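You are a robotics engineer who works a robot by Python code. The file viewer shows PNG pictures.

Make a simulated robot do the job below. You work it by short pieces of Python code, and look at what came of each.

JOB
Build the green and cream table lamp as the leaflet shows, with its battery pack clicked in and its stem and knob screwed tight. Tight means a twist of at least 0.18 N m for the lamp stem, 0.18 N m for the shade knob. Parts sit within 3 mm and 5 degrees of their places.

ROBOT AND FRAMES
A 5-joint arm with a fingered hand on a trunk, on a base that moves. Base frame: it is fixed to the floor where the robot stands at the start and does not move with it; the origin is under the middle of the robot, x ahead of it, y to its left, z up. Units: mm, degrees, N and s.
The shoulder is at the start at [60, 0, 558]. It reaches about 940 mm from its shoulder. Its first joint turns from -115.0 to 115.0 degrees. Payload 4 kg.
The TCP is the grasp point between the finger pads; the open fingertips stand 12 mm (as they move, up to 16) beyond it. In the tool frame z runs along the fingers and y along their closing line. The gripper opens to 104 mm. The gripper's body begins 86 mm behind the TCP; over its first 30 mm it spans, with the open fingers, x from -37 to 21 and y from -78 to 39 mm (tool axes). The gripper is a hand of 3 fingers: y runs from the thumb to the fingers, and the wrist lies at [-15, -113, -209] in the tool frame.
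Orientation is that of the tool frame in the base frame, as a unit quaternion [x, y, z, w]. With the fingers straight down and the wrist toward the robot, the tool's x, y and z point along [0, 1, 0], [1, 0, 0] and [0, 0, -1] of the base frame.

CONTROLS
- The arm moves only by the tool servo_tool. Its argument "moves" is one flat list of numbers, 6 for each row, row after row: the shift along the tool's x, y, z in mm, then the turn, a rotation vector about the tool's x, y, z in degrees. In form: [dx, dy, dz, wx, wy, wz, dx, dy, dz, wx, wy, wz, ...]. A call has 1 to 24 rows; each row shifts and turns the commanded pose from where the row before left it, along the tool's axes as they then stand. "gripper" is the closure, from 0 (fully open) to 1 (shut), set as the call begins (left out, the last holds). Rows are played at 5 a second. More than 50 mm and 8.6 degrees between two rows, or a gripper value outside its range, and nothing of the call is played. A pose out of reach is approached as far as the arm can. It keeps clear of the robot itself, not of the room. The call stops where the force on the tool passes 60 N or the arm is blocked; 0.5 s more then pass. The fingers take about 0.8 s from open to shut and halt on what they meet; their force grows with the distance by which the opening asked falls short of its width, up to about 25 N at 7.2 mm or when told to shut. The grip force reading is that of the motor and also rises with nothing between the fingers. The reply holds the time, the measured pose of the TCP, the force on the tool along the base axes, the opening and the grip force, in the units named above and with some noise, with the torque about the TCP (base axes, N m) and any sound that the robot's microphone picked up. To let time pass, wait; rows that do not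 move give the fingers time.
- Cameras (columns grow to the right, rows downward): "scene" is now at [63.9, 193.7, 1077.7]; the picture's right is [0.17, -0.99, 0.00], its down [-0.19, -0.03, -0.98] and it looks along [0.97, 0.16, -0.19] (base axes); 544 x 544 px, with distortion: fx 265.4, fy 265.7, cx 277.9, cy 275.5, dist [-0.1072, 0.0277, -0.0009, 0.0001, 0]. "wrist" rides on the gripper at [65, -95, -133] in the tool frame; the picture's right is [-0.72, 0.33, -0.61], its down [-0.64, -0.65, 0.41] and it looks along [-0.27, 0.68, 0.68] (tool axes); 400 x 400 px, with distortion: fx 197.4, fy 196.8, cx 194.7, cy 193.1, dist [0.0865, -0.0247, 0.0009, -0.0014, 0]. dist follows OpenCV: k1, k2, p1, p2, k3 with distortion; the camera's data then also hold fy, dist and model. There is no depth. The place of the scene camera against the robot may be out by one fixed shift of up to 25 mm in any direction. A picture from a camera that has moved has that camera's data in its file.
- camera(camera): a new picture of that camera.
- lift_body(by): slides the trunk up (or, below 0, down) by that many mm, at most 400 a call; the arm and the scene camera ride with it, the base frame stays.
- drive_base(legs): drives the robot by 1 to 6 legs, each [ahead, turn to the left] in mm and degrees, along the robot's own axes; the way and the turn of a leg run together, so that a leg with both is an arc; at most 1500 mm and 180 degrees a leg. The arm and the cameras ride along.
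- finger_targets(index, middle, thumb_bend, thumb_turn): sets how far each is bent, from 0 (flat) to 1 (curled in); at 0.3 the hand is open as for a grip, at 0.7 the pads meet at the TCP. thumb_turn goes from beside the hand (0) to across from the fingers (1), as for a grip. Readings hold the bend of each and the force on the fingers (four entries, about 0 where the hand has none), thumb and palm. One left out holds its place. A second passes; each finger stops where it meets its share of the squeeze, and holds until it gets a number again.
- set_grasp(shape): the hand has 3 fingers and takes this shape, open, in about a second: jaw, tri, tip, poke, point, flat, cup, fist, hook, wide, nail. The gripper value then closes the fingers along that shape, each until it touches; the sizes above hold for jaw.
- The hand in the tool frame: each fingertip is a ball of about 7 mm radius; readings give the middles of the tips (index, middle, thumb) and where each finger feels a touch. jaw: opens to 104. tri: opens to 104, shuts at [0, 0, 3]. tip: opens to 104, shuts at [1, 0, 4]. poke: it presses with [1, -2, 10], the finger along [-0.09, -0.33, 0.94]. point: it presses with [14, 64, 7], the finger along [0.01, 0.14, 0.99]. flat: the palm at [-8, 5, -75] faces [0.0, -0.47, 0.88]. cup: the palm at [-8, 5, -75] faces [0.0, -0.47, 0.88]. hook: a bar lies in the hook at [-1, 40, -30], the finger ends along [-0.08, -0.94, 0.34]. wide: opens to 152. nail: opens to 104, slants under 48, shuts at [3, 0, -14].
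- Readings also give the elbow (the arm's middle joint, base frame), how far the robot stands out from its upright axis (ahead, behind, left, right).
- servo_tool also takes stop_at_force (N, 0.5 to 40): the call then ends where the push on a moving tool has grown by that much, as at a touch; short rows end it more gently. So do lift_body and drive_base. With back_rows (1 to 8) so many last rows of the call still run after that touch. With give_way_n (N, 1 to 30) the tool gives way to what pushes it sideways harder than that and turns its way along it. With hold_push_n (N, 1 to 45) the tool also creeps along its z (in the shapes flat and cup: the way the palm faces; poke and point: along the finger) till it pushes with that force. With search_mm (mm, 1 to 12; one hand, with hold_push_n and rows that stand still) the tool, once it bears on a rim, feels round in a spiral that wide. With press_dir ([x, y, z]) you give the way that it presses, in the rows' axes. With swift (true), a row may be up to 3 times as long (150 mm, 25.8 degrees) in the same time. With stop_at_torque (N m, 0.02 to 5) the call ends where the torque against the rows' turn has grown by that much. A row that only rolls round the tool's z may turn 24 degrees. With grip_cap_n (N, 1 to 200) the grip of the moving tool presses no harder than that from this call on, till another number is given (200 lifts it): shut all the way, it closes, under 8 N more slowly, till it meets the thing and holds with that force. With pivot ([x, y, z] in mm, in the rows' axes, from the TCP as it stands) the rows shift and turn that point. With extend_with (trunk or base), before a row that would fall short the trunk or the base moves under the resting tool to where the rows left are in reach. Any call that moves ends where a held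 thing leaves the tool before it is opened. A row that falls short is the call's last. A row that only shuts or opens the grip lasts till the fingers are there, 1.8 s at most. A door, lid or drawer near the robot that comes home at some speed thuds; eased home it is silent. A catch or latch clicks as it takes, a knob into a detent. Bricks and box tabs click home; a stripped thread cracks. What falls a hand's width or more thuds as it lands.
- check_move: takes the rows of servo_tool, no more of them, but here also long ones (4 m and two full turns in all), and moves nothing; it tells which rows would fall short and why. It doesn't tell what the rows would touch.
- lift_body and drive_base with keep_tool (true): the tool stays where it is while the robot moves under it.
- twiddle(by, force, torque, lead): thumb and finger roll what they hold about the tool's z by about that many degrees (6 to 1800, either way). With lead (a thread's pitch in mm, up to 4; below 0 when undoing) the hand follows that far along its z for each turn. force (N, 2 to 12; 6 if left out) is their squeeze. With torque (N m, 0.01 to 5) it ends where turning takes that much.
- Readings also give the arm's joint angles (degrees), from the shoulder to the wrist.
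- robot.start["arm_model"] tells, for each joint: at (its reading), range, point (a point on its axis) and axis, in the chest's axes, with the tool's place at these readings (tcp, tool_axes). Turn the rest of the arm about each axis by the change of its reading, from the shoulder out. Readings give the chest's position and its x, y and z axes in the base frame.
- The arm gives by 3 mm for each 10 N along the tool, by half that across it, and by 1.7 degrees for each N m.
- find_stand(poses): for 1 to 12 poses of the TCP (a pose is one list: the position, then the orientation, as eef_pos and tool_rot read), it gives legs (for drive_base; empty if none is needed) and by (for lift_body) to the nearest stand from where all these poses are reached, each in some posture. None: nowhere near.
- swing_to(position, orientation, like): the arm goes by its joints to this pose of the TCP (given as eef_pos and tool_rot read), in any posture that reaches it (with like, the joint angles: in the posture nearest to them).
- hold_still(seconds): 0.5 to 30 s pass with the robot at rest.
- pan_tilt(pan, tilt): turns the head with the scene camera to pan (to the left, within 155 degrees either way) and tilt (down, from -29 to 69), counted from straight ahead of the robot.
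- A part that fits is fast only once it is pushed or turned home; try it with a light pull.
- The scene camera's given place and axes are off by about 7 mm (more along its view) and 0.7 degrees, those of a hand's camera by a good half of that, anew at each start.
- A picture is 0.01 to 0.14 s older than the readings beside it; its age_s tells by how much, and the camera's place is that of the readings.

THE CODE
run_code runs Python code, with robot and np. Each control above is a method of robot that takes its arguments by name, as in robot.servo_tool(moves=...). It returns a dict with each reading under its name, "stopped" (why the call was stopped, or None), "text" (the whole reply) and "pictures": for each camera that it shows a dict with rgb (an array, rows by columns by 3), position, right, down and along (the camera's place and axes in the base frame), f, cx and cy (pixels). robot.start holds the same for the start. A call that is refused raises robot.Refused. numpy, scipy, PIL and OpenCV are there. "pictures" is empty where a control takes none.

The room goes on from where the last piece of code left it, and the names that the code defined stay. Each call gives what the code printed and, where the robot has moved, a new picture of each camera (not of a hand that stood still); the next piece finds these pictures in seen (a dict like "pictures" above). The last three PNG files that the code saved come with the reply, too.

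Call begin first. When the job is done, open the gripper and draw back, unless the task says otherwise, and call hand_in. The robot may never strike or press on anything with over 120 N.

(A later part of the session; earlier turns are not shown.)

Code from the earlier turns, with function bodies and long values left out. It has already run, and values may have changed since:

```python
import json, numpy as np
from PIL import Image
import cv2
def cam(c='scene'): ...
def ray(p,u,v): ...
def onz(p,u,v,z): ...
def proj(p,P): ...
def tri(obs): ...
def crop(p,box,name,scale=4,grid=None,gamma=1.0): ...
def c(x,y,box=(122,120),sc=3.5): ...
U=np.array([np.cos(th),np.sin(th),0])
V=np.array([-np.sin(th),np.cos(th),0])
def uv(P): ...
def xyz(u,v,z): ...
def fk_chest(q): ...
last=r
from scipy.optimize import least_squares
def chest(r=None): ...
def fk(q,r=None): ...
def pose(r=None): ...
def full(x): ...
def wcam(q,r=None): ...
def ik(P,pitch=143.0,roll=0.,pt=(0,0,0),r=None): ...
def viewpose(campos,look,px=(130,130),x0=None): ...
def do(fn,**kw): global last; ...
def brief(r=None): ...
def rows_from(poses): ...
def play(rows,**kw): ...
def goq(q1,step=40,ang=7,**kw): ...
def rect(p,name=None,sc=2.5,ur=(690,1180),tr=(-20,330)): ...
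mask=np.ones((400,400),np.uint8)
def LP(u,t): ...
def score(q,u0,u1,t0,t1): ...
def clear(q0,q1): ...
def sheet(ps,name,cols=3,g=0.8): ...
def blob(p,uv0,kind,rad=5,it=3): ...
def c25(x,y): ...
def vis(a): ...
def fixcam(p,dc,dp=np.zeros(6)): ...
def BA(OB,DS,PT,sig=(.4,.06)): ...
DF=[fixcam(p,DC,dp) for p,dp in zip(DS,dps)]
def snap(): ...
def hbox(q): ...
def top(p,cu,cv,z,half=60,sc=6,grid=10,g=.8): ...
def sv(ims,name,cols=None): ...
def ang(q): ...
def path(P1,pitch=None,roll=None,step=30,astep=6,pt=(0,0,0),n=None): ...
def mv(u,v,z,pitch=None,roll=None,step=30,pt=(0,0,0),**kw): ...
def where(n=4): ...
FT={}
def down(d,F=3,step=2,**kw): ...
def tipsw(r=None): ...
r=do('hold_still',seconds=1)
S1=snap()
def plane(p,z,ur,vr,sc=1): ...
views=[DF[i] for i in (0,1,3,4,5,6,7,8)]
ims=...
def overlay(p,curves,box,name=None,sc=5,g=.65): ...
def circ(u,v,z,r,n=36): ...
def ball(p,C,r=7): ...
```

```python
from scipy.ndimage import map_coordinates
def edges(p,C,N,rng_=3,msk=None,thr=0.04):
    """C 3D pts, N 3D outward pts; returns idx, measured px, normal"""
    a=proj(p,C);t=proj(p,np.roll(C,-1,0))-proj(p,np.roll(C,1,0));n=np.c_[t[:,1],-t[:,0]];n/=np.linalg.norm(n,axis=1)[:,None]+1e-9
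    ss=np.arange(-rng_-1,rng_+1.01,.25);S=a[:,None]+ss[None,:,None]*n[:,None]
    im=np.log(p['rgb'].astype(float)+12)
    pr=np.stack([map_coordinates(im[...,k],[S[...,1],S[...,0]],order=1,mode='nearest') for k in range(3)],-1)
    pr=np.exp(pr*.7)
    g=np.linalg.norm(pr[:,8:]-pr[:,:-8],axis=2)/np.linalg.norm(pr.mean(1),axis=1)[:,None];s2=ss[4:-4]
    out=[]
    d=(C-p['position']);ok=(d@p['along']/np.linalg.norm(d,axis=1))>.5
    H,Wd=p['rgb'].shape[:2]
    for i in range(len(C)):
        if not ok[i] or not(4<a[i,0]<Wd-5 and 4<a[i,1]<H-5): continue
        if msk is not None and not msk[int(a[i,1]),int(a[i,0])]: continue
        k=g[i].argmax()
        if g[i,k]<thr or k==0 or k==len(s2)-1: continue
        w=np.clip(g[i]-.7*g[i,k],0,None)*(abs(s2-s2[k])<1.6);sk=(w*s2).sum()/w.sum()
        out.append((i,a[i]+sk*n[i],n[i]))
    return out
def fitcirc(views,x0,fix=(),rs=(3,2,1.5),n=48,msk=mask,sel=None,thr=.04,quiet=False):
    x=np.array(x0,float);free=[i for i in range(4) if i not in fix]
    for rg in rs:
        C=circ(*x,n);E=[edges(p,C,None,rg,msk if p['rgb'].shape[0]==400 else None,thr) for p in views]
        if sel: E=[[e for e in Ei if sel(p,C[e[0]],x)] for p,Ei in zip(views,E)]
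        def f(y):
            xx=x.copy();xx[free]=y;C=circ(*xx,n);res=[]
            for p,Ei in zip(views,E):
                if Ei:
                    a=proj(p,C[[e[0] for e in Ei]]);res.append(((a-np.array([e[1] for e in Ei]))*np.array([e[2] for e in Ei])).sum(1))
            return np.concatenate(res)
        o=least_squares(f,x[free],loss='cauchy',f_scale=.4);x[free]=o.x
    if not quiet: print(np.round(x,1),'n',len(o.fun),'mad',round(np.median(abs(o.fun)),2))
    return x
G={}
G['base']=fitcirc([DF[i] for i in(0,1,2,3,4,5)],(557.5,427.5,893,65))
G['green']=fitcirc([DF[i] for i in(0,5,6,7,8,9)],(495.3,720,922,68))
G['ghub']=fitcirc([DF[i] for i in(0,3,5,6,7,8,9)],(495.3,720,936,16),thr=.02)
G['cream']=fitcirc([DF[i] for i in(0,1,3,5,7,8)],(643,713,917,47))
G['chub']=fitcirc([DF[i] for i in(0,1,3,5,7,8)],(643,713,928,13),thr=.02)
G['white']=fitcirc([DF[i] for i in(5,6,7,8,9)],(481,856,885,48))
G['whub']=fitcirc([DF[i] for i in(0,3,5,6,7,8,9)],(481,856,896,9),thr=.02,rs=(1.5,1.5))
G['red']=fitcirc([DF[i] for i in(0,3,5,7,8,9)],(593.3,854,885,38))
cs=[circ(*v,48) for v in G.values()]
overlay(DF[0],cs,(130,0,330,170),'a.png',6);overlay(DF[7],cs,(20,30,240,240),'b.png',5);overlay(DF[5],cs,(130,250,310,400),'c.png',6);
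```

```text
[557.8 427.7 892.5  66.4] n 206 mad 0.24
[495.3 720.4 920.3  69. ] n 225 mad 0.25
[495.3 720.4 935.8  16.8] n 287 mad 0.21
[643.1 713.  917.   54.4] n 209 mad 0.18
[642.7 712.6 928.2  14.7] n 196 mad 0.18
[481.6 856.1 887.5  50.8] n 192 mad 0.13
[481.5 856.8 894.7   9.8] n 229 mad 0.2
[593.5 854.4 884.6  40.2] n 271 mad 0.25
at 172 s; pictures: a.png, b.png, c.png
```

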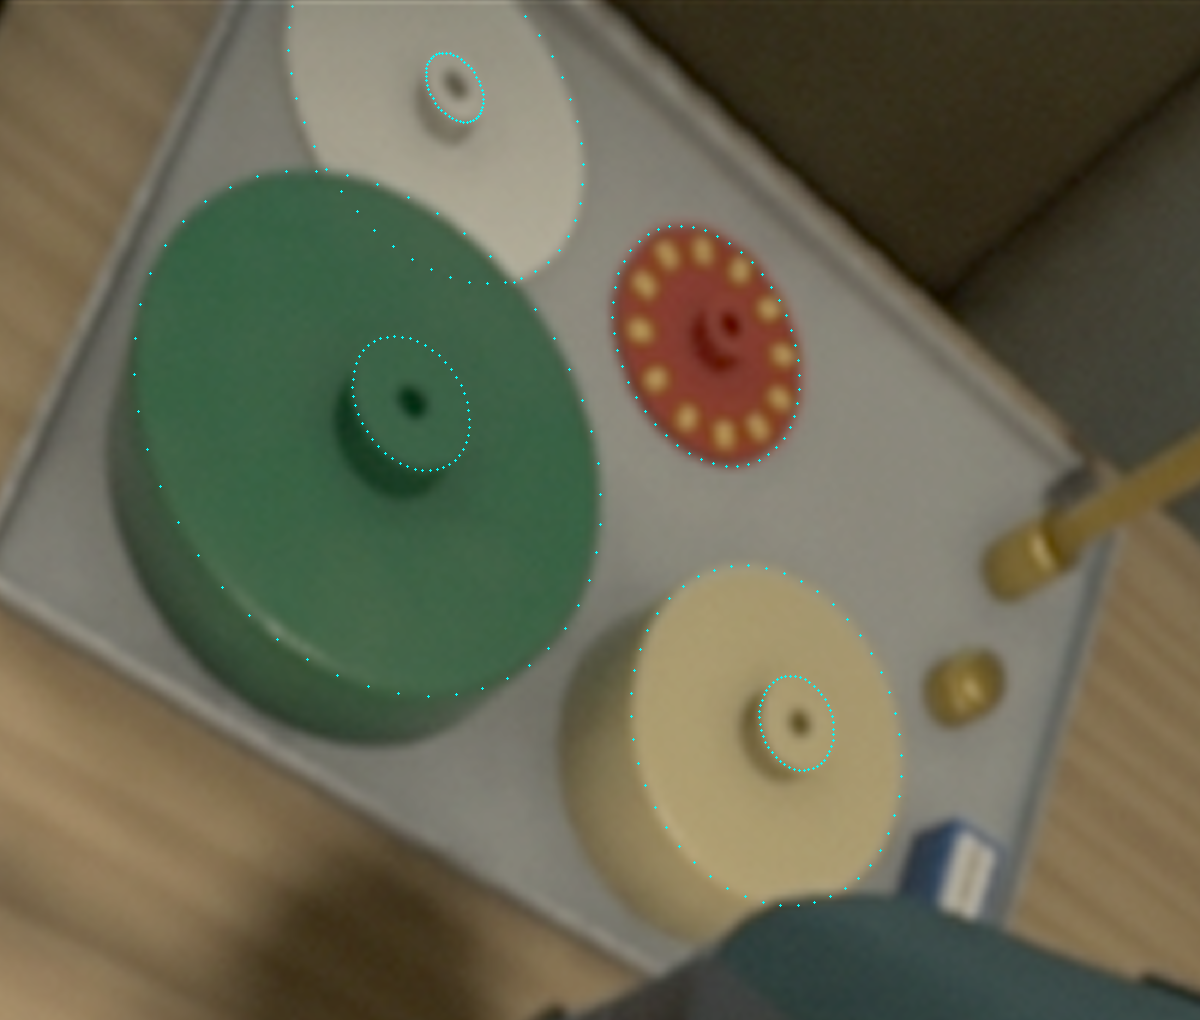

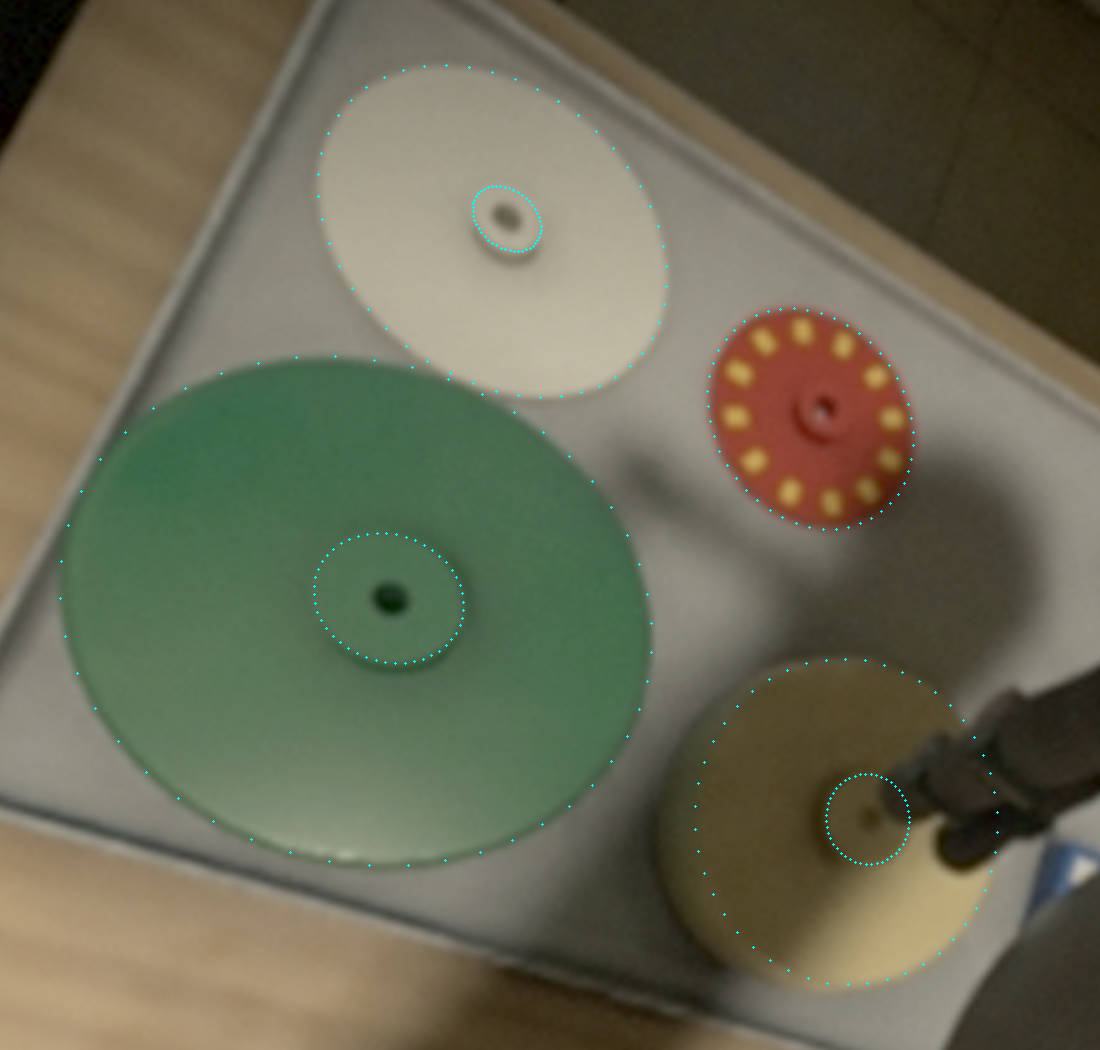

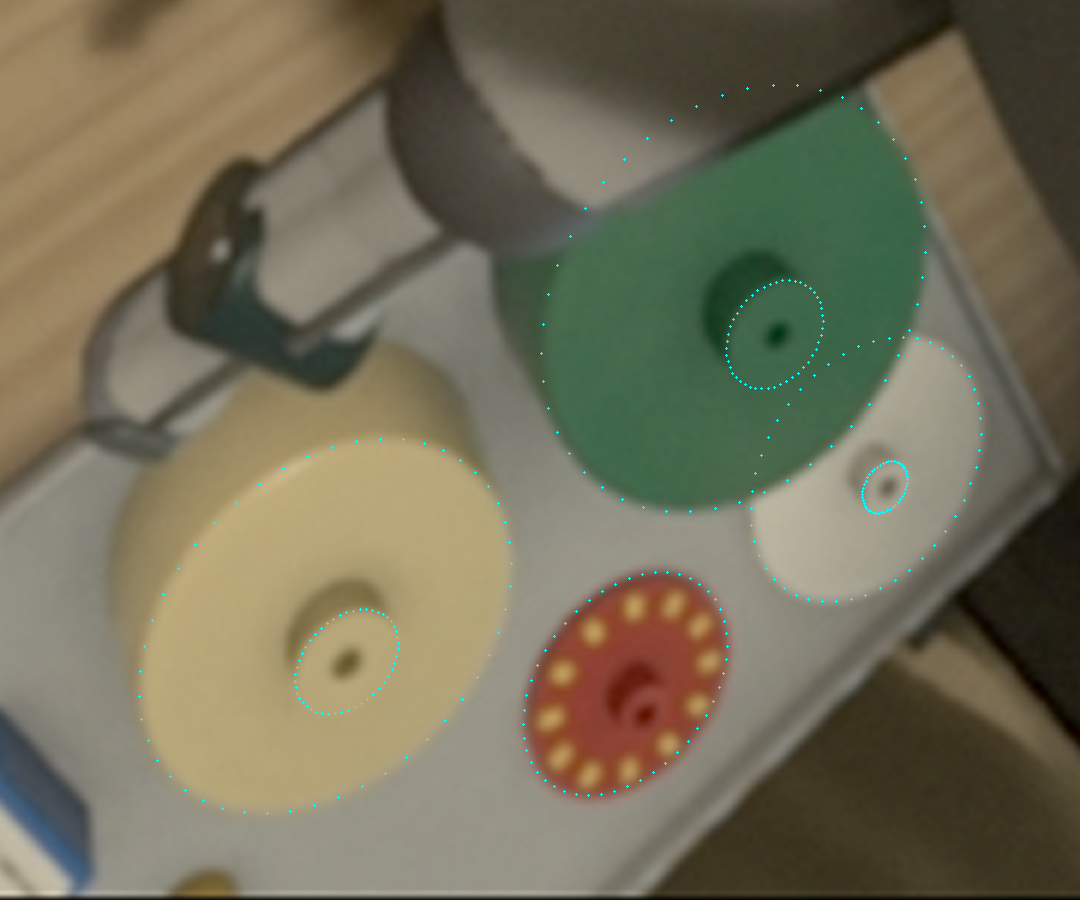

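```python
def settle(u,v,z,pitch=None,roll=None,pt=(0,0,0),tol=.7,tries=10,ztol=None,**kw):
    T=xyz(u,v,z);pt=np.array(pt,float)
    for i in range(tries):
        p,Rm=pose();e=T-(p+Rm@pt)
        if np.hypot(*e[:2])<tol and abs(e[2])<(ztol or tol*1.5): break
        rows=path(T,pitch,roll,pt=pt)
        if np.linalg.norm(e)<4: rows=rows*0.6
        r=play(rows,**kw)
        if r['stopped']: break
    p,Rm=pose();return np.round(uv(p+Rm@pt),1)
BV=[]
for P,pt,ro in [((540,440,1000),143,0),((575,440,985),150,0),((575,470,1000),160,-25),((545,410,985),150,-40)]:
    q,e=ik(xyz(*P),pt,ro);print(np.round(q),hbox(q))
    mv(*P,pt,ro);brief();BV.append(snap())
sv([overlay(p,[circ(557.8,427.7,z,r) for z,r in((893,66),(893,11),(916,11),(947,4))],(60,180,260,380),None,3.5) for p in BV],'a.png',2)
```

```text
[ 22.  -6.   0. 139.   0.   9.   0.] (array([416., 330., 988.]), array([ 602.,  518., 1209.]))
t 173.3 stop None uvz [539.8 439.8 998.3] q [21.5, -5.6, 0.0, 139.3, 0.0, 9.3, -0.1] F [-1.0, -0.7, 0.6] T [0.0, 0.0, 0.04] w 42.6 g 0.0 chestz 1084.7 {}
[ 26.   1.   0. 133.   0.  16.   0.] (array([455., 356., 964.]), array([ 648.,  530., 1206.]))
t 174.8 stop None uvz [572.6 440.4 985. ] q [25.9, 0.7, 0.0, 132.7, 0.0, 16.4, 0.1] F [0.0, -0.3, 0.6] T [0.02, -0.01, -0.01] w 42.6 g 0.1 chestz 1084.7 {}
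[ 22.   9.   0. 118.   0.  34. -25.] (array([459., 390., 962.]), array([ 616.,  582., 1234.]))
t 177.1 stop None uvz [ 577.   470.4 1001.8] q [22.3, 8.7, 0.0, 117.3, 0.0, 33.9, -25.5] F [-0.6, -0.3, 0.5] T [0.0, 0.02, 0.02] w 42.6 g 0.2 chestz 1084.7 {}
[ 20.  -5.   0. 139.   0.  16. -40.] (array([428., 293., 950.]), array([ 596.,  508., 1207.]))
t 179.1 stop None uvz [544.  407.7 983.3] q [19.9, -5.5, 0.0, 139.6, 0.0, 15.6, -39.8] F [-0.7, -0.6, 0.7] T [0.0, 0.01, 0.02] w 42.6 g 0.0 chestz 1084.7 {}
at 180 s; pictures: scene, wrist, a.png
```

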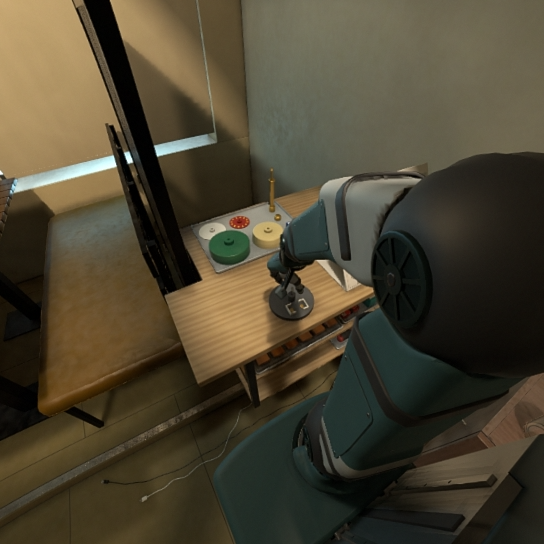

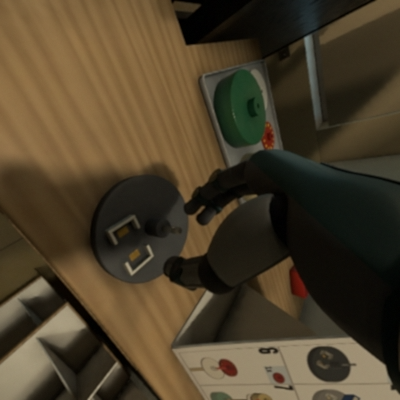

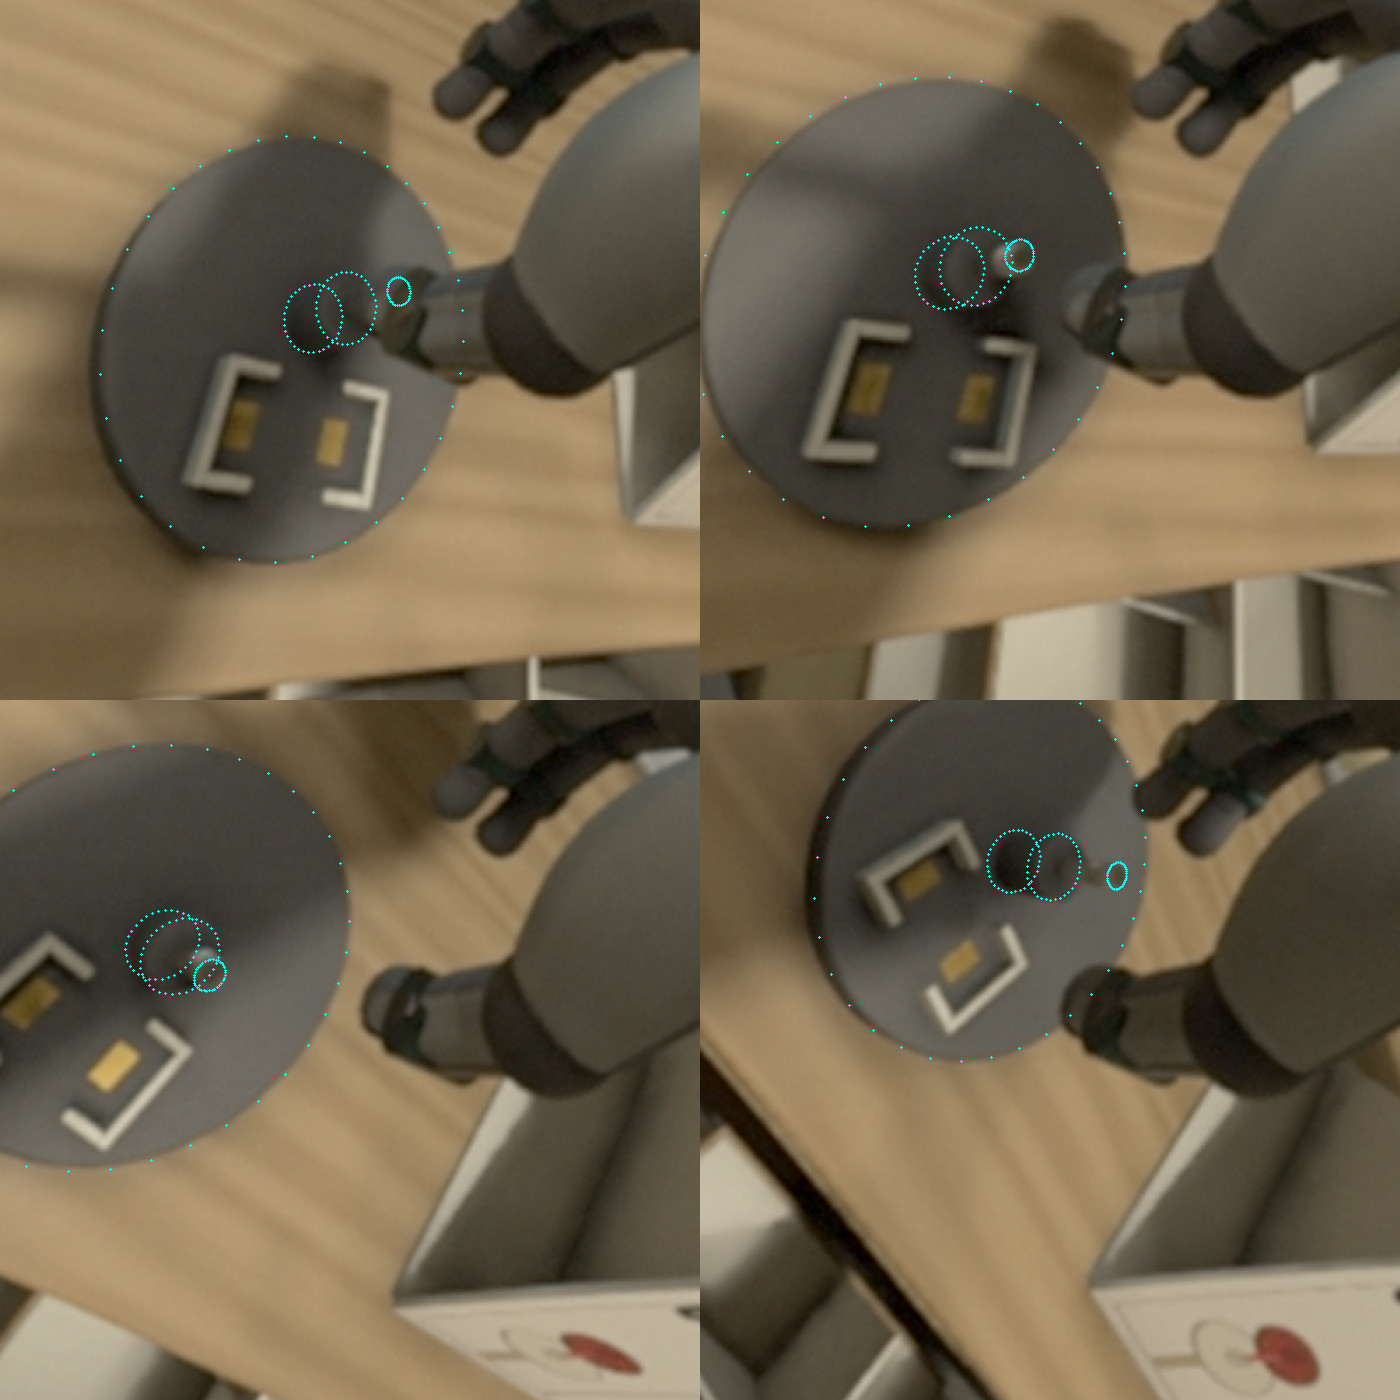

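```python
from scipy.optimize import minimize
def dirs(az):
    a=np.radians(az);return np.sin(a)*U+np.cos(a)*V, np.cos(a)*U-np.sin(a)*V
def baypts(u,v,z,az,L=27,Wd=15):
    l,w=dirs(az);c=xyz(u,v,z);pts=[]
    for sgn in(-1,1):
        pts+=[c+sgn*L*l+t*w for t in np.linspace(-Wd,Wd,12)]
        for s2 in(-1,1): pts+=[c+sgn*t*l+s2*Wd*w for t in np.linspace(15,L,6)]
    return np.array(pts)
def fitbay(views,x0,fix=()):
    ims=[cv2.GaussianBlur(p['rgb'][...,2].astype(np.float32),(0,0),.6) for p in views]
    x0=np.array(x0,float);free=[i for i in range(6) if i not in fix]
    def f(y):
        x=x0.copy();x[free]=y;P=baypts(*x);t=0
        for p,im in zip(views,ims):
            a=proj(p,P);t+=np.log(map_coordinates(im,[a[:,1],a[:,0]],order=3,mode='nearest',prefilter=False)+10).mean()
        return -t
    o=minimize(f,x0[free],method='Nelder-Mead',options=dict(initial_simplex=np.vstack([x0[free],x0[free]+np.eye(len(free))*1.2]),xatol=.02,fatol=1e-5,maxiter=2000))
    x=x0.copy();x[free]=o.x;return x
bay=fitbay([BV[0],BV[1],BV[3],DF[4],DF[5]],(555,394,902,96,27,15));print(np.round(bay,2))
for p in [BV[0],BV[1],BV[3],DF[4],DF[5]]: print(np.round(fitbay([p],bay,fix=(2,4,5)),2))
fitcirc(BV+[S1],G['base']);fitcirc(BV+[S1,DF[4],DF[5]],(557.8,427.7,916,11),thr=.02,rs=(2,1.5),msk=None)
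fitcirc([BV[1],BV[2],S1,DF[4],DF[5]],(557.8,427.7,947,4),thr=.02,rs=(1.5,1.5),msk=None,n=16)
sv([overlay(p,[baypts(*bay)],(60,200,220,360),None,4) for p in BV],'a.png',2)
```

```text
[554.59 393.77 904.7   95.65  26.86  14.29]
[553.67 393.15 904.7   95.67  26.86  14.29]
[554.9  393.67 904.7   95.77  26.86  14.29]
[554.93 394.23 904.7   95.57  26.86  14.29]
[554.98 394.29 904.7   95.59  26.86  14.29]
[554.54 393.68 904.7   95.72  26.86  14.29]
[558.4 428.3 891.9  66.4] n 163 mad 0.43
[558.9 427.9 917.1  10.7] n 265 mad 0.41
[558.  427.8 947.8   3.1] n 67 mad 0.28
at 180 s; pictures: a.png
```

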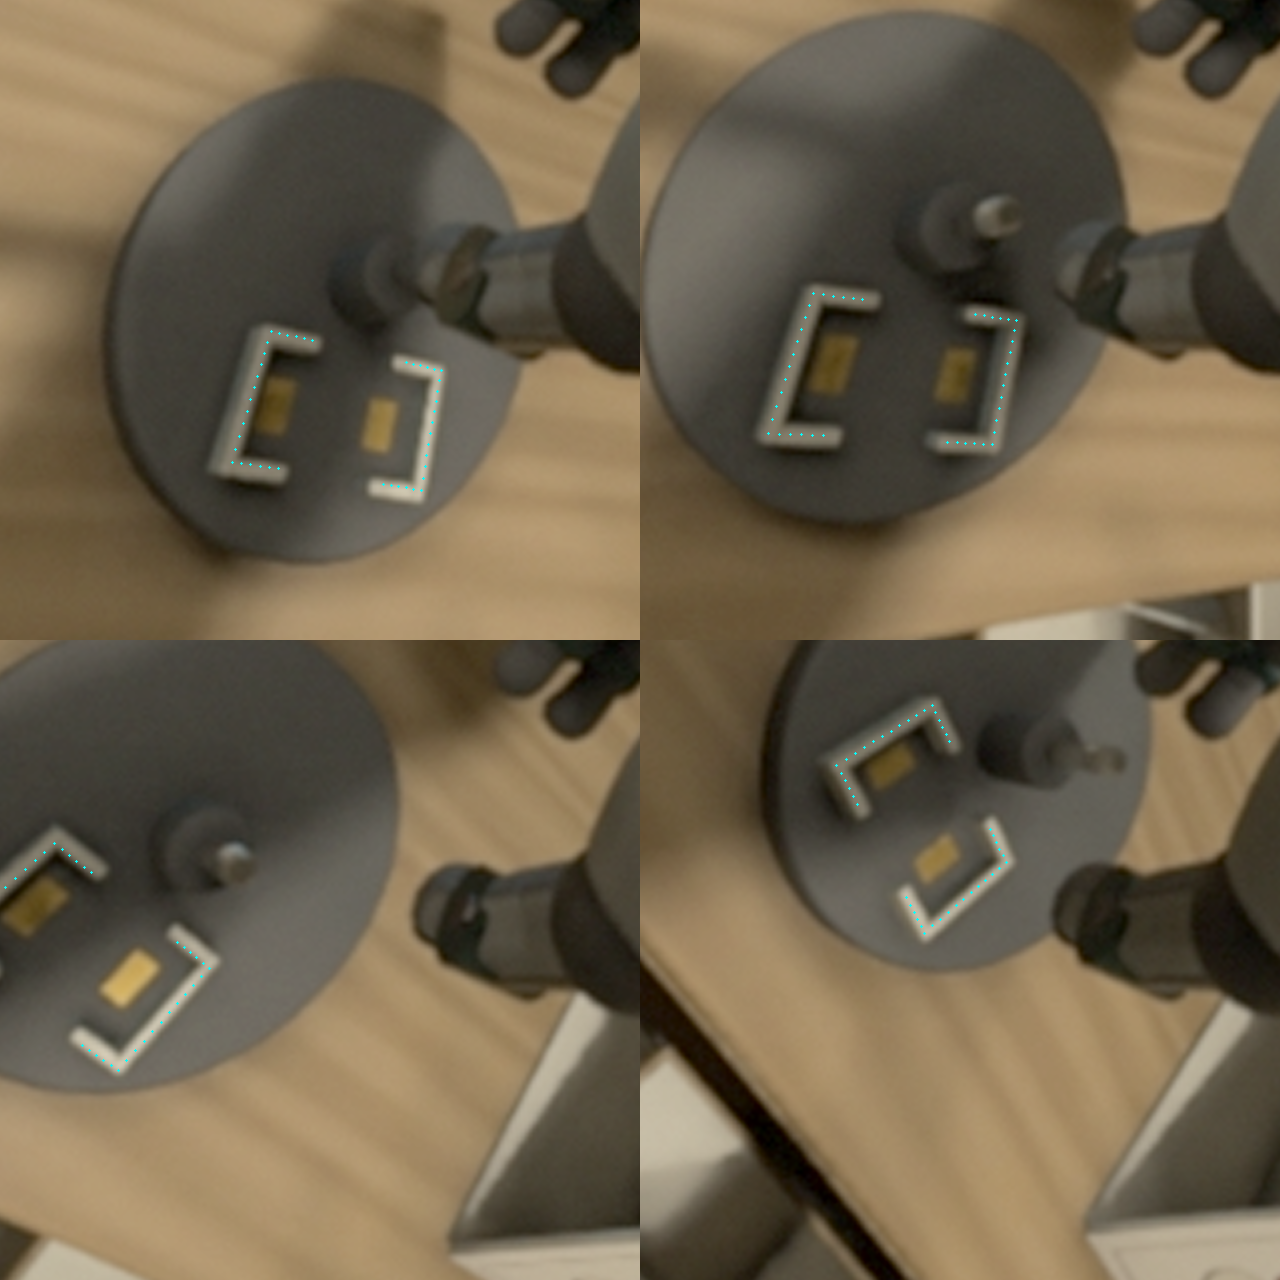

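```python
mv(558,428,1000,143,0);do('set_grasp',shape='tip');play([0]*18,gripper=.6);brief();print(last['fingertips'])
print(settle(558,427.8,965,143,0))
r=mv(558,427.8,925,143,0,step=8,stop_at_force=3);brief()
print(settle(558,427.8,917.5,143,0,tol=.6,ztol=.6));brief();print(last['fingertips'],last.get('touch'))
p=snap();overlay(p,[circ(558,427.8,z,r) for z,r in((894,66),(917,11),(947,4))],(60,140,280,360),'a.png',4);
```

```text
t 184.6 stop None uvz [ 557.   428.8 1000.1] q [24.4, -6.5, 0.0, 140.0, 0.0, 9.4, 0.1] F [0.7, 0.1, -1.1] T [-0.02, -0.03, 0.02] w 42.0 g 0.1 chestz 1084.7 {}
[[0.3, 27.7, 4.7], [-9.7, -4.1, -47.1], [-0.2, -28.9, 2.4]]
[557.7 427.4 964.5]
t 188.8 stop None uvz [557.6 427.5 925.1] q [24.6, 5.0, 0.0, 144.1, 0.0, -6.0, -0.1] F [1.2, -0.8, 0.4] T [0.01, 0.02, -0.04] w 42.5 g 0.0 chestz 1084.7 {}
[556.9 428.2 917.5]
t 195.2 stop None uvz [556.9 428.2 917.5] q [24.5, 6.4, 0.0, 144.2, 0.0, -7.5, 0.0] F [1.9, -2.1, 0.5] T [0.05, 0.08, 0.01] w 43.4 g 0.1 chestz 1083.7 {}
[[0.3, 27.7, 4.7], [-8.3, -3.2, -47.1], [-0.2, -28.9, 2.4]] [None, [-3.5, -0.7, -29.7], None]
at 196 s; pictures: scene, wrist, a.png
```

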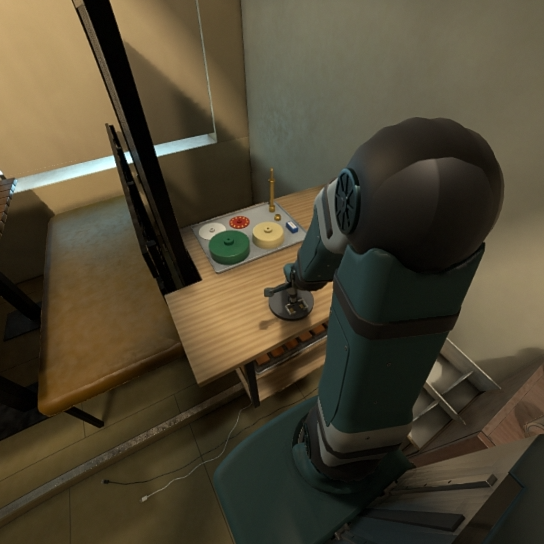

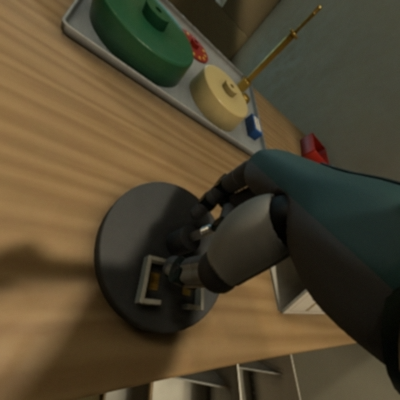

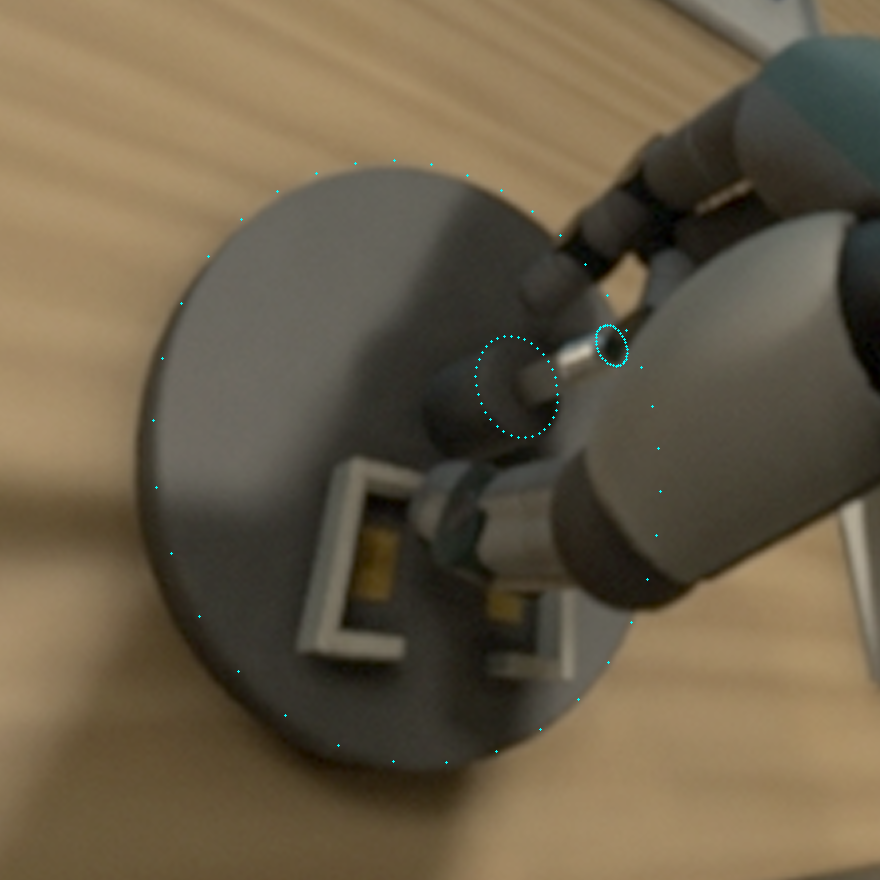

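```python
r=do('twiddle',by=30,force=10);print(r['text'])
p=snap();im=top(p,558,428,904,70,6);sv([im],'a.png')
```

```text
time: 204.2
eef_pos: [695.8, 102.2, 920.1]
tool_rot: [0.457, 0.89, 0.001, -0.002]
wrist_force: [1.5, -0.2, 3.9]
mean force: [2.65, -0.12, 1.26]
torque: [0.0, 0.05, 0.01]
width: 25.4
grip_force: 0.0
shape: tip
bend: [0.62, 0.96, 0.63, 1.0]
finger forces: [0.0, 4.0, 0.0, 0.1, 0.0, 0.1]
fingertips: [[7.2, 17.8, 4.9], [-9.0, -1.4, -51.2], [-7.0, -19.6, 3.0]]
touch: [-, [-5.0, -1.0, -28.6], -]
joint angles: [24.5, 6.2, 0.0, 144.1, 0.0, -7.3, 0.3]
elbow: [445.2, -95.1, 1414.4]
trunk travel left (down, up): [-597.0, 393.0]
robot x, y, heading: [352.1, -194.0, 60.3]
stands out: [474.0, 286.0, 326.0, 326.0]
chest position: [353.3, -192.3, 1083.7]
chest axes: [[0.4955, 0.8686, 0.0001], [-0.8686, 0.4955, 0.0001], [0.0, -0.0002, 1.0]]
head pan, tilt: [-30.0, 48.0]
fingers rolled: 29.0
strokes: 2
at 205 s; pictures: scene, wrist, a.png
```

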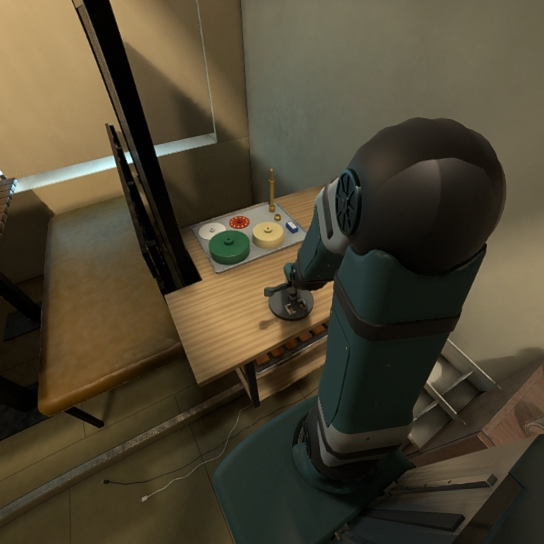

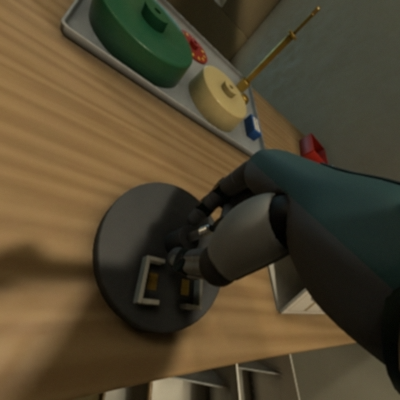

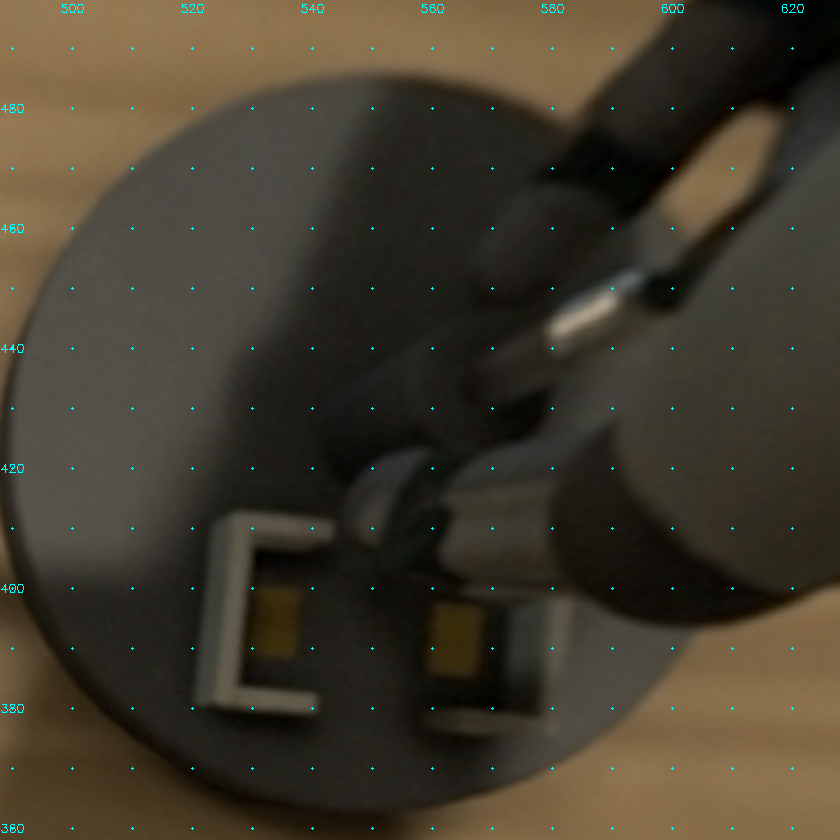

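```python
play([0]*12,gripper=.6);mv(558,427.8,985,143,0,step=15);do('set_grasp',shape='tri');play([0]*18,gripper=.62)
print(settle(558,427.8,960,143,0))
r=mv(558,427.8,925,143,0,step=8,stop_at_force=3);brief()
print(settle(558,427.8,917,143,0,tol=.7,ztol=.7));brief();print(last['fingertips'],last.get('touch'))
r=play([0]*24,gripper=1);print(r['text'])
def F(sec=1):
    r=do('hold_still',seconds=sec);print('  uvz',np.round(uv(np.array(r['eef_pos'])),1),'Fuv',np.round(uv(np.array(r.get('mean force',r['wrist_force']))),1),'Tuv',np.round(uv(np.array(r['torque'])),2),'ff',r['finger forces'],'w',r['width']);return r
F()
for i in range(4):
    r=down(-1.5,8,1.5);r=F()
    if r.get('mean force',r['wrist_force'])[2]<-13: break
print(r['text'])
```

```text
[557.8 427.5 960.4]
t 213.2 stop None uvz [559.2 428.5 923.7] q [24.7, 5.4, 0.0, 143.8, 0.0, -6.2, 0.1] F [-0.3, 0.1, -0.1] T [-0.01, -0.01, 0.03] w 39.3 g 0.1 chestz 1083.7 {}
[557.5 428.2 916.5]
t 215.0 stop None uvz [557.5 428.2 916.5] q [24.6, 6.5, 0.0, 144.1, 0.0, -7.7, 0.5] F [0.4, -0.1, 0.3] T [0.01, -0.02, -0.01] w 39.3 g 0.1 chestz 1083.7 {}
[[8.4, 27.3, 4.2], [-9.4, 26.8, 4.2], [-0.1, -28.0, 3.6]] None
time: 217.6
eef_pos: [695.8, 102.1, 916.6]
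tool_rot: [0.46, 0.888, 0.003, -0.002]
wrist_force: [1.3, 1.1, -0.1]
mean force: [0.6, 0.82, 0.06]
torque: [0.0, -0.06, 0.02]
width: 9.9
grip_force: 18.7
shape: tri
bend: [0.68, 0.67, 0.61, 1.0]
finger forces: [10.8, 13.9, 0.1, 0.0, 16.6, 0.0]
fingertips: [[9.4, 9.0, 3.6], [-8.9, 9.8, 3.6], [-0.2, -17.7, 3.0]]
touch: [[5.2, 6.3, 4.2], [-6.8, 7.4, 4.7], [0.1, -13.5, 2.8]]
joint angles: [24.6, 6.5, 0.0, 144.1, 0.0, -7.8, 0.6]
elbow: [447.5, -97.3, 1418.1]
joints allow a turn about the tool's z of: [0.0, 0.0]
trunk travel left (down, up): [-597.0, 393.0]
robot x, y, heading: [352.1, -194.1, 60.3]
stands out: [472.0, 286.0, 326.0, 326.0]
chest position: [353.4, -192.1, 1083.7]
chest axes: [[0.4962, 0.8682, -0.0001], [-0.8682, 0.4962, 0.0], [0.0001, 0.0001, 1.0]]
head pan, tilt: [-30.0, 48.0]
  uvz [558.6 429.2 916.4] Fuv [-0.   1.5  0.3] Tuv [ 0.06 -0.05 -0.05] ff [11.5, 18.1, 0.1, 0.0, 22.8, 0.0] w 9.2
  uvz [558.9 429.  916.6] Fuv [-1.9  2.3 -4. ] Tuv [ 0.06 -0.02 -0.05] ff [12.3, 16.0, 0.0, 0.0, 22.4, 0.1] w 9.0
  uvz [558.9 429.  916.8] Fuv [-2.2  3.2 -6.9] Tuv [ 0.05 -0.02 -0.04] ff [12.6, 15.8, 0.0, 0.1, 22.0, 0.1] w 8.7
  uvz [558.3 428.3 917.3] Fuv [-2.   2.1 -9.4] Tuv [ 0.06 -0.03  0.01] ff [12.2, 10.5, 0.0, 0.0, 19.6, 0.0] w 8.9
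  uvz [563.4 430.9 923.1] Fuv [  0.6  -0.2 -12.5] Tuv [-0.04  0.06 -0.03] ff [11.2, 0.0, 0.0, 0.0, 0.0, 0.0] w 6.4
time: 224.6
eef_pos: [702.0, 101.3, 923.1]
tool_rot: [0.462, 0.887, 0.005, 0.001]
wrist_force: [7.1, 6.9, 0.7]
mean force: [0.43, -0.49, -12.5]
torque: [-0.01, 0.07, -0.03]
width: 6.4
grip_force: 24.9
shape: tri
bend: [0.69, 0.72, 0.64, 1.0]
finger forces: [11.2, 0.0, 0.0, 0.0, 0.0, 0.0]
fingertips: [[9.4, 8.0, 4.4], [-8.4, 3.2, 2.0], [-8.3, -6.7, -1.5]]
touch: [[6.4, 3.9, 4.2], -, -]
joint angles: [25.0, 5.8, 0.0, 143.7, 0.0, -7.2, 0.2]
elbow: [444.1, -100.1, 1420.0]
trunk travel left (down, up): [-597.0, 393.0]
robot x, y, heading: [352.1, -194.0, 60.2]
stands out: [472.0, 286.0, 326.0, 326.0]
chest position: [355.0, -191.5, 1085.0]
chest axes: [[0.4963, 0.8682, -0.0007], [-0.8682, 0.4963, 0.0006], [0.0009, 0.0004, 1.0]]
head pan, tilt: [-30.0, 48.0]
at 225 s; pictures: scene, wrist
```

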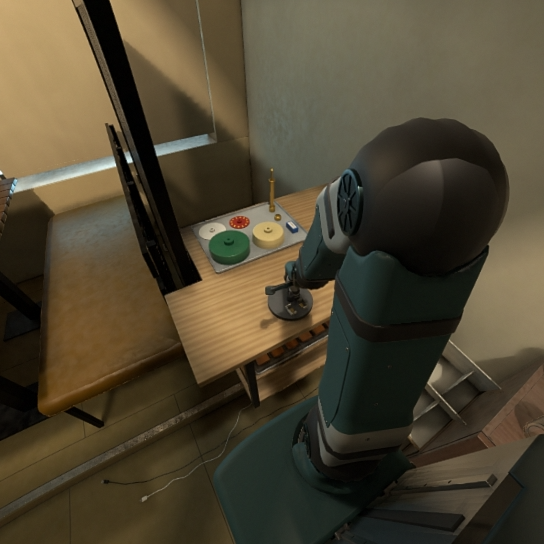

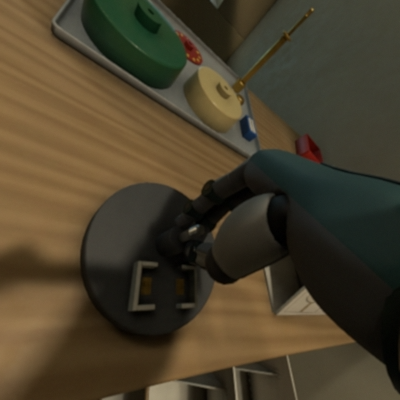

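```python
play([0]*18,gripper=.6);brief()
mv(560,430,985,143,0,step=12);mv(575,440,990,150,0);p1=snap();mv(540,440,1000,143,0);p2=snap()
for p in(p1,p2): print(np.round(fitbay([p],bay,fix=(2,4,5)),2))
fitcirc([p1,p2],G['base'],fix=(2,3))
sv([top(p,558,428,904,70,5) for p in (p1,p2)],'a.png')
```

```text
t 226.6 stop None uvz [561.9 430.9 923.7] q [25.0, 5.7, 0.0, 143.7, 0.0, -7.1, 0.3] F [0.1, -0.4, -0.5] T [0.0, 0.0, 0.0] w 41.3 g 0.1 chestz 1084.1 {}
[553.57 394.39 904.7   89.73  26.86  14.29]
[554.08 393.32 904.7   89.79  26.86  14.29]
[554.2 428.2 892.5  66.4] n 67 mad 0.28
at 231 s; pictures: scene, wrist, a.png
```

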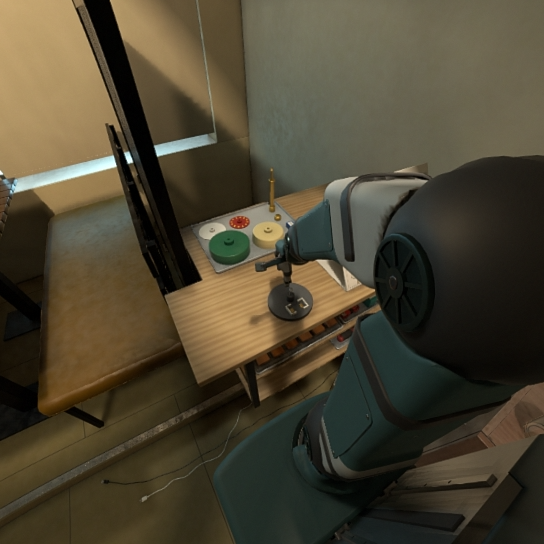

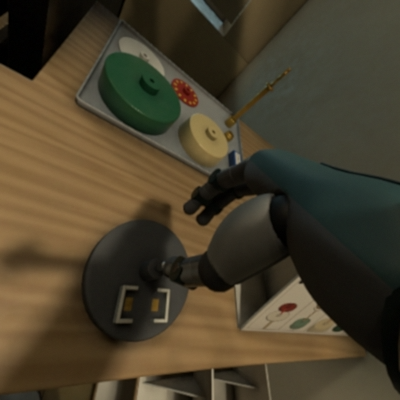

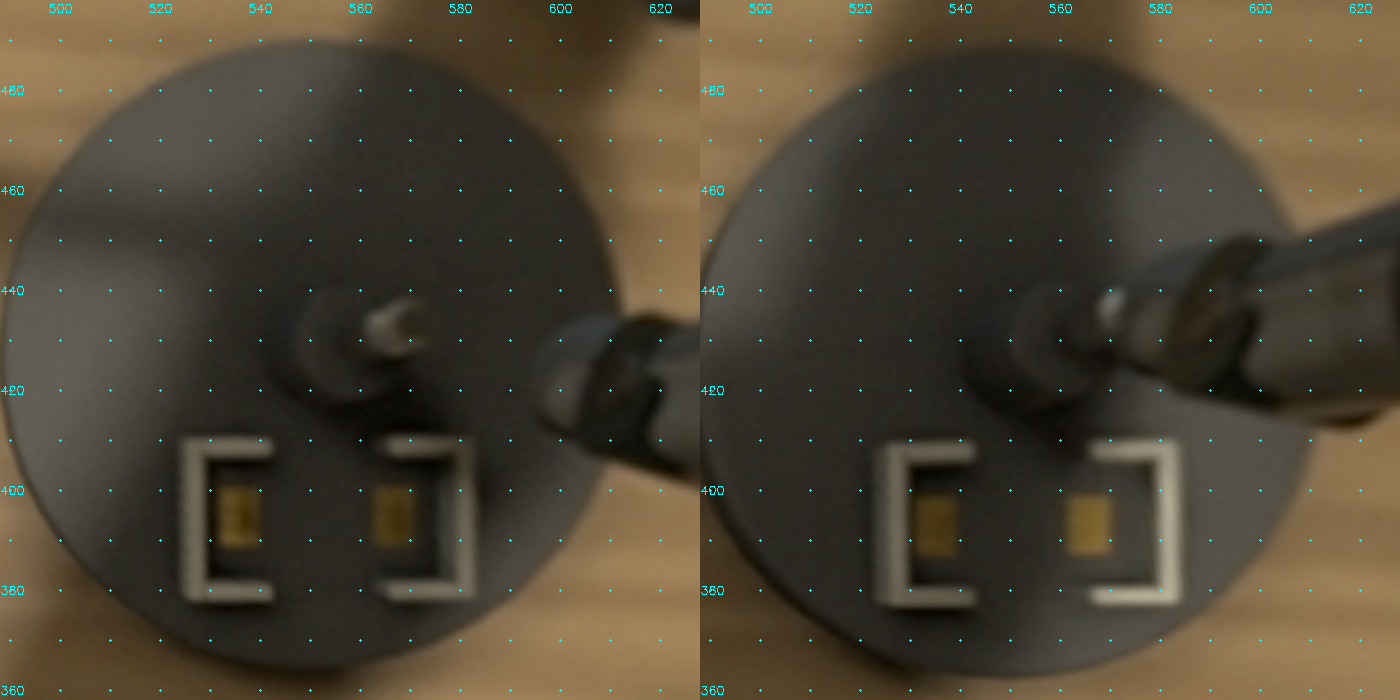

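```python
bay=np.array([553.8,393.9,904.7,89.76,26.86,14.29]);BC=np.array([554.2,428.2])
def azof(d): return np.degrees(np.arctan2(d@U,d@V))
def pr_for(u,v,z,az,pt=(0,0,0),dip=0.):
    def f(x):
        q,e=ik(xyz(u,v,z),x[0],x[1],pt);y=fk(q)[1][:,1]
        return [np.degrees(np.arcsin(y[2]))+dip,(azof(y)-az+180)%360-180]
    return least_squares(f,[145,0.5],diff_step=1e-3).x
Xl,e=tri([(DF[4],97,338),(DF[3],226,205),(DF[1],333,96)]) if False else (xyz(726,516,1146),0)
def segd(P,a,b):
    t=np.clip((P-a)@(b-a)/((b-a)@(b-a)),0,1);return np.linalg.norm(P-a-t*(b-a))
def leafclear(q,r=None):
    p,Rm,pts=fk(q,r);Ls=[xyz(724,516-149*t,1146-262*t) for t in np.linspace(0,1,12)]+[xyz(u,516,1146) for u in range(724,900,20)]
    hb=p+Rm@np.array([-15,-43,-116])
    return [round(min(segd(L,a,b) for L in Ls)) for a,b in((pts[1],pts[3]),(pts[3],pts[5]),(pts[5],hb))]
for z in (1000,902):
    pr=pr_for(747,713,z,1.5);q,e=ik(xyz(747,713,z),*pr);print(np.round(pr,1),np.round(q),round(e,1),leafclear(q),hbox(q),np.round(uv(fk(q)[1][:,2]),2))
    for dz in (-100,100,200):
        rr=dict(last);rr['chest position']=list(np.array(last['chest position'])+[0,0,dz]);q,e=ik(xyz(747,713,z),*pr,r=rr);print('   ',dz,np.round(q),round(e,1),leafclear(q,rr))
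```

```text
[138.  -33.1] [ 27.  44.   0.  68.   0.  26. -33.] 0.0 [334, 103, 109] (array([608., 596., 980.]), array([ 788.,  789., 1200.])) [ 0.36 -0.01 -0.93]
    -100 [ 27.  41.   0.  58.   0.  39. -33.] 0.0 [313, 96, 109]
    100 [ 27.  52.   0.  72.   0.  14. -33.] 0.0 [349, 107, 109]
    200 [ 27.  62.   0.  70.   0.   6. -33.] 0.0 [360, 109, 109]
[138.  -33.1] [ 27.  51.   0.  72.   0.  15. -33.] 0.0 [297, 78, 105] (array([608., 596., 882.]), array([ 788.,  789., 1102.])) [ 0.36 -0.01 -0.93]
    -100 [ 27.  44.   0.  68.   0.  26. -33.] 0.0 [295, 81, 105]
    100 [ 27.  62.   0.  70.   0.   6. -33.] 0.0 [295, 77, 105]
    200 [ 27.  75.   0.  63.   0.   1. -33.] 0.0 [296, 77, 105]
at 231 s; pictures: none, as the robot has not moved
```

```python
def path(P1,pitch=None,roll=None,step=30,astep=6,pt=(0,0,0),n=None):
    p0,R0=pose();pt=np.array(pt,float);a0,r0=ang(last['joint angles'])
    a1=a0 if pitch is None else pitch;r1=r0 if roll is None else roll
    P0=p0+R0@pt
    n=n or max(1,int(np.ceil(max(np.linalg.norm(P1-P0)/step,(abs(a1-a0)+abs(r1-r0))/astep))))
    while True:
        ps=[(p0,R0)]
        for i in range(1,n+1):
            t=i/n;q,e=ik(P0+(P1-P0)*t,a0+(a1-a0)*t,r0+(r1-r0)*t,pt)
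            if e>0.5 or abs(q[5])>114: raise Exception(f'unreachable {i}/{n} {np.round(q)} {e}')
            if min(leafclear(q))<LMIN: raise Exception(f'leaflet {i}/{n} {leafclear(q)}')
            ps.append(fk(q)[:2])
        rows=rows_from(ps)
        if np.linalg.norm(rows[:,:3],axis=1).max()<48 and np.linalg.norm(rows[:,3:],axis=1).max()<8.3: return rows
        n=int(n*1.3)+1
LMIN=70
mv(560,620,1020,143,0);do('set_grasp',shape='tip');play([0]*12,gripper=.25)
mv(720,720,1020,155,0);brief();T1=snap()
mv(747,713,1000,138,-33.1);brief();T2=snap()
mv(747,713,950,138,-33.1,step=15);brief();T3=snap()
do('pan_tilt',pan=-35,tilt=35);S=cam();crop(S,(180,120,400,340),'b.png',4)
sv([top(p,747,713,901,45,6) for p in (T1,T2,T3)],'a.png')
```

```text
t 237.6 stop None uvz [ 720.   718.7 1020.2] q [26.4, 56.2, 0.0, 38.9, 0.0, 59.7, 0.1] F [0.5, 0.4, 1.1] T [-0.02, -0.01, 0.03] w 79.8 g 0.1 chestz 1084.1 {}
t 240.4 stop None uvz [ 744.7  713.1 1000. ] q [26.7, 44.1, 0.0, 68.3, 0.0, 25.8, -33.2] F [-0.4, -0.4, -0.5] T [0.01, 0.04, 0.0] w 79.8 g 0.1 chestz 1084.1 {}
t 242.2 stop None uvz [748.  712.4 948.6] q [26.9, 47.7, 0.0, 70.7, 0.0, 19.8, -33.3] F [0.2, 0.0, -0.1] T [0.06, -0.01, -0.02] w 79.8 g 0.0 chestz 1084.1 {}
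at 244 s; pictures: scene, wrist, b.png, a.png
```

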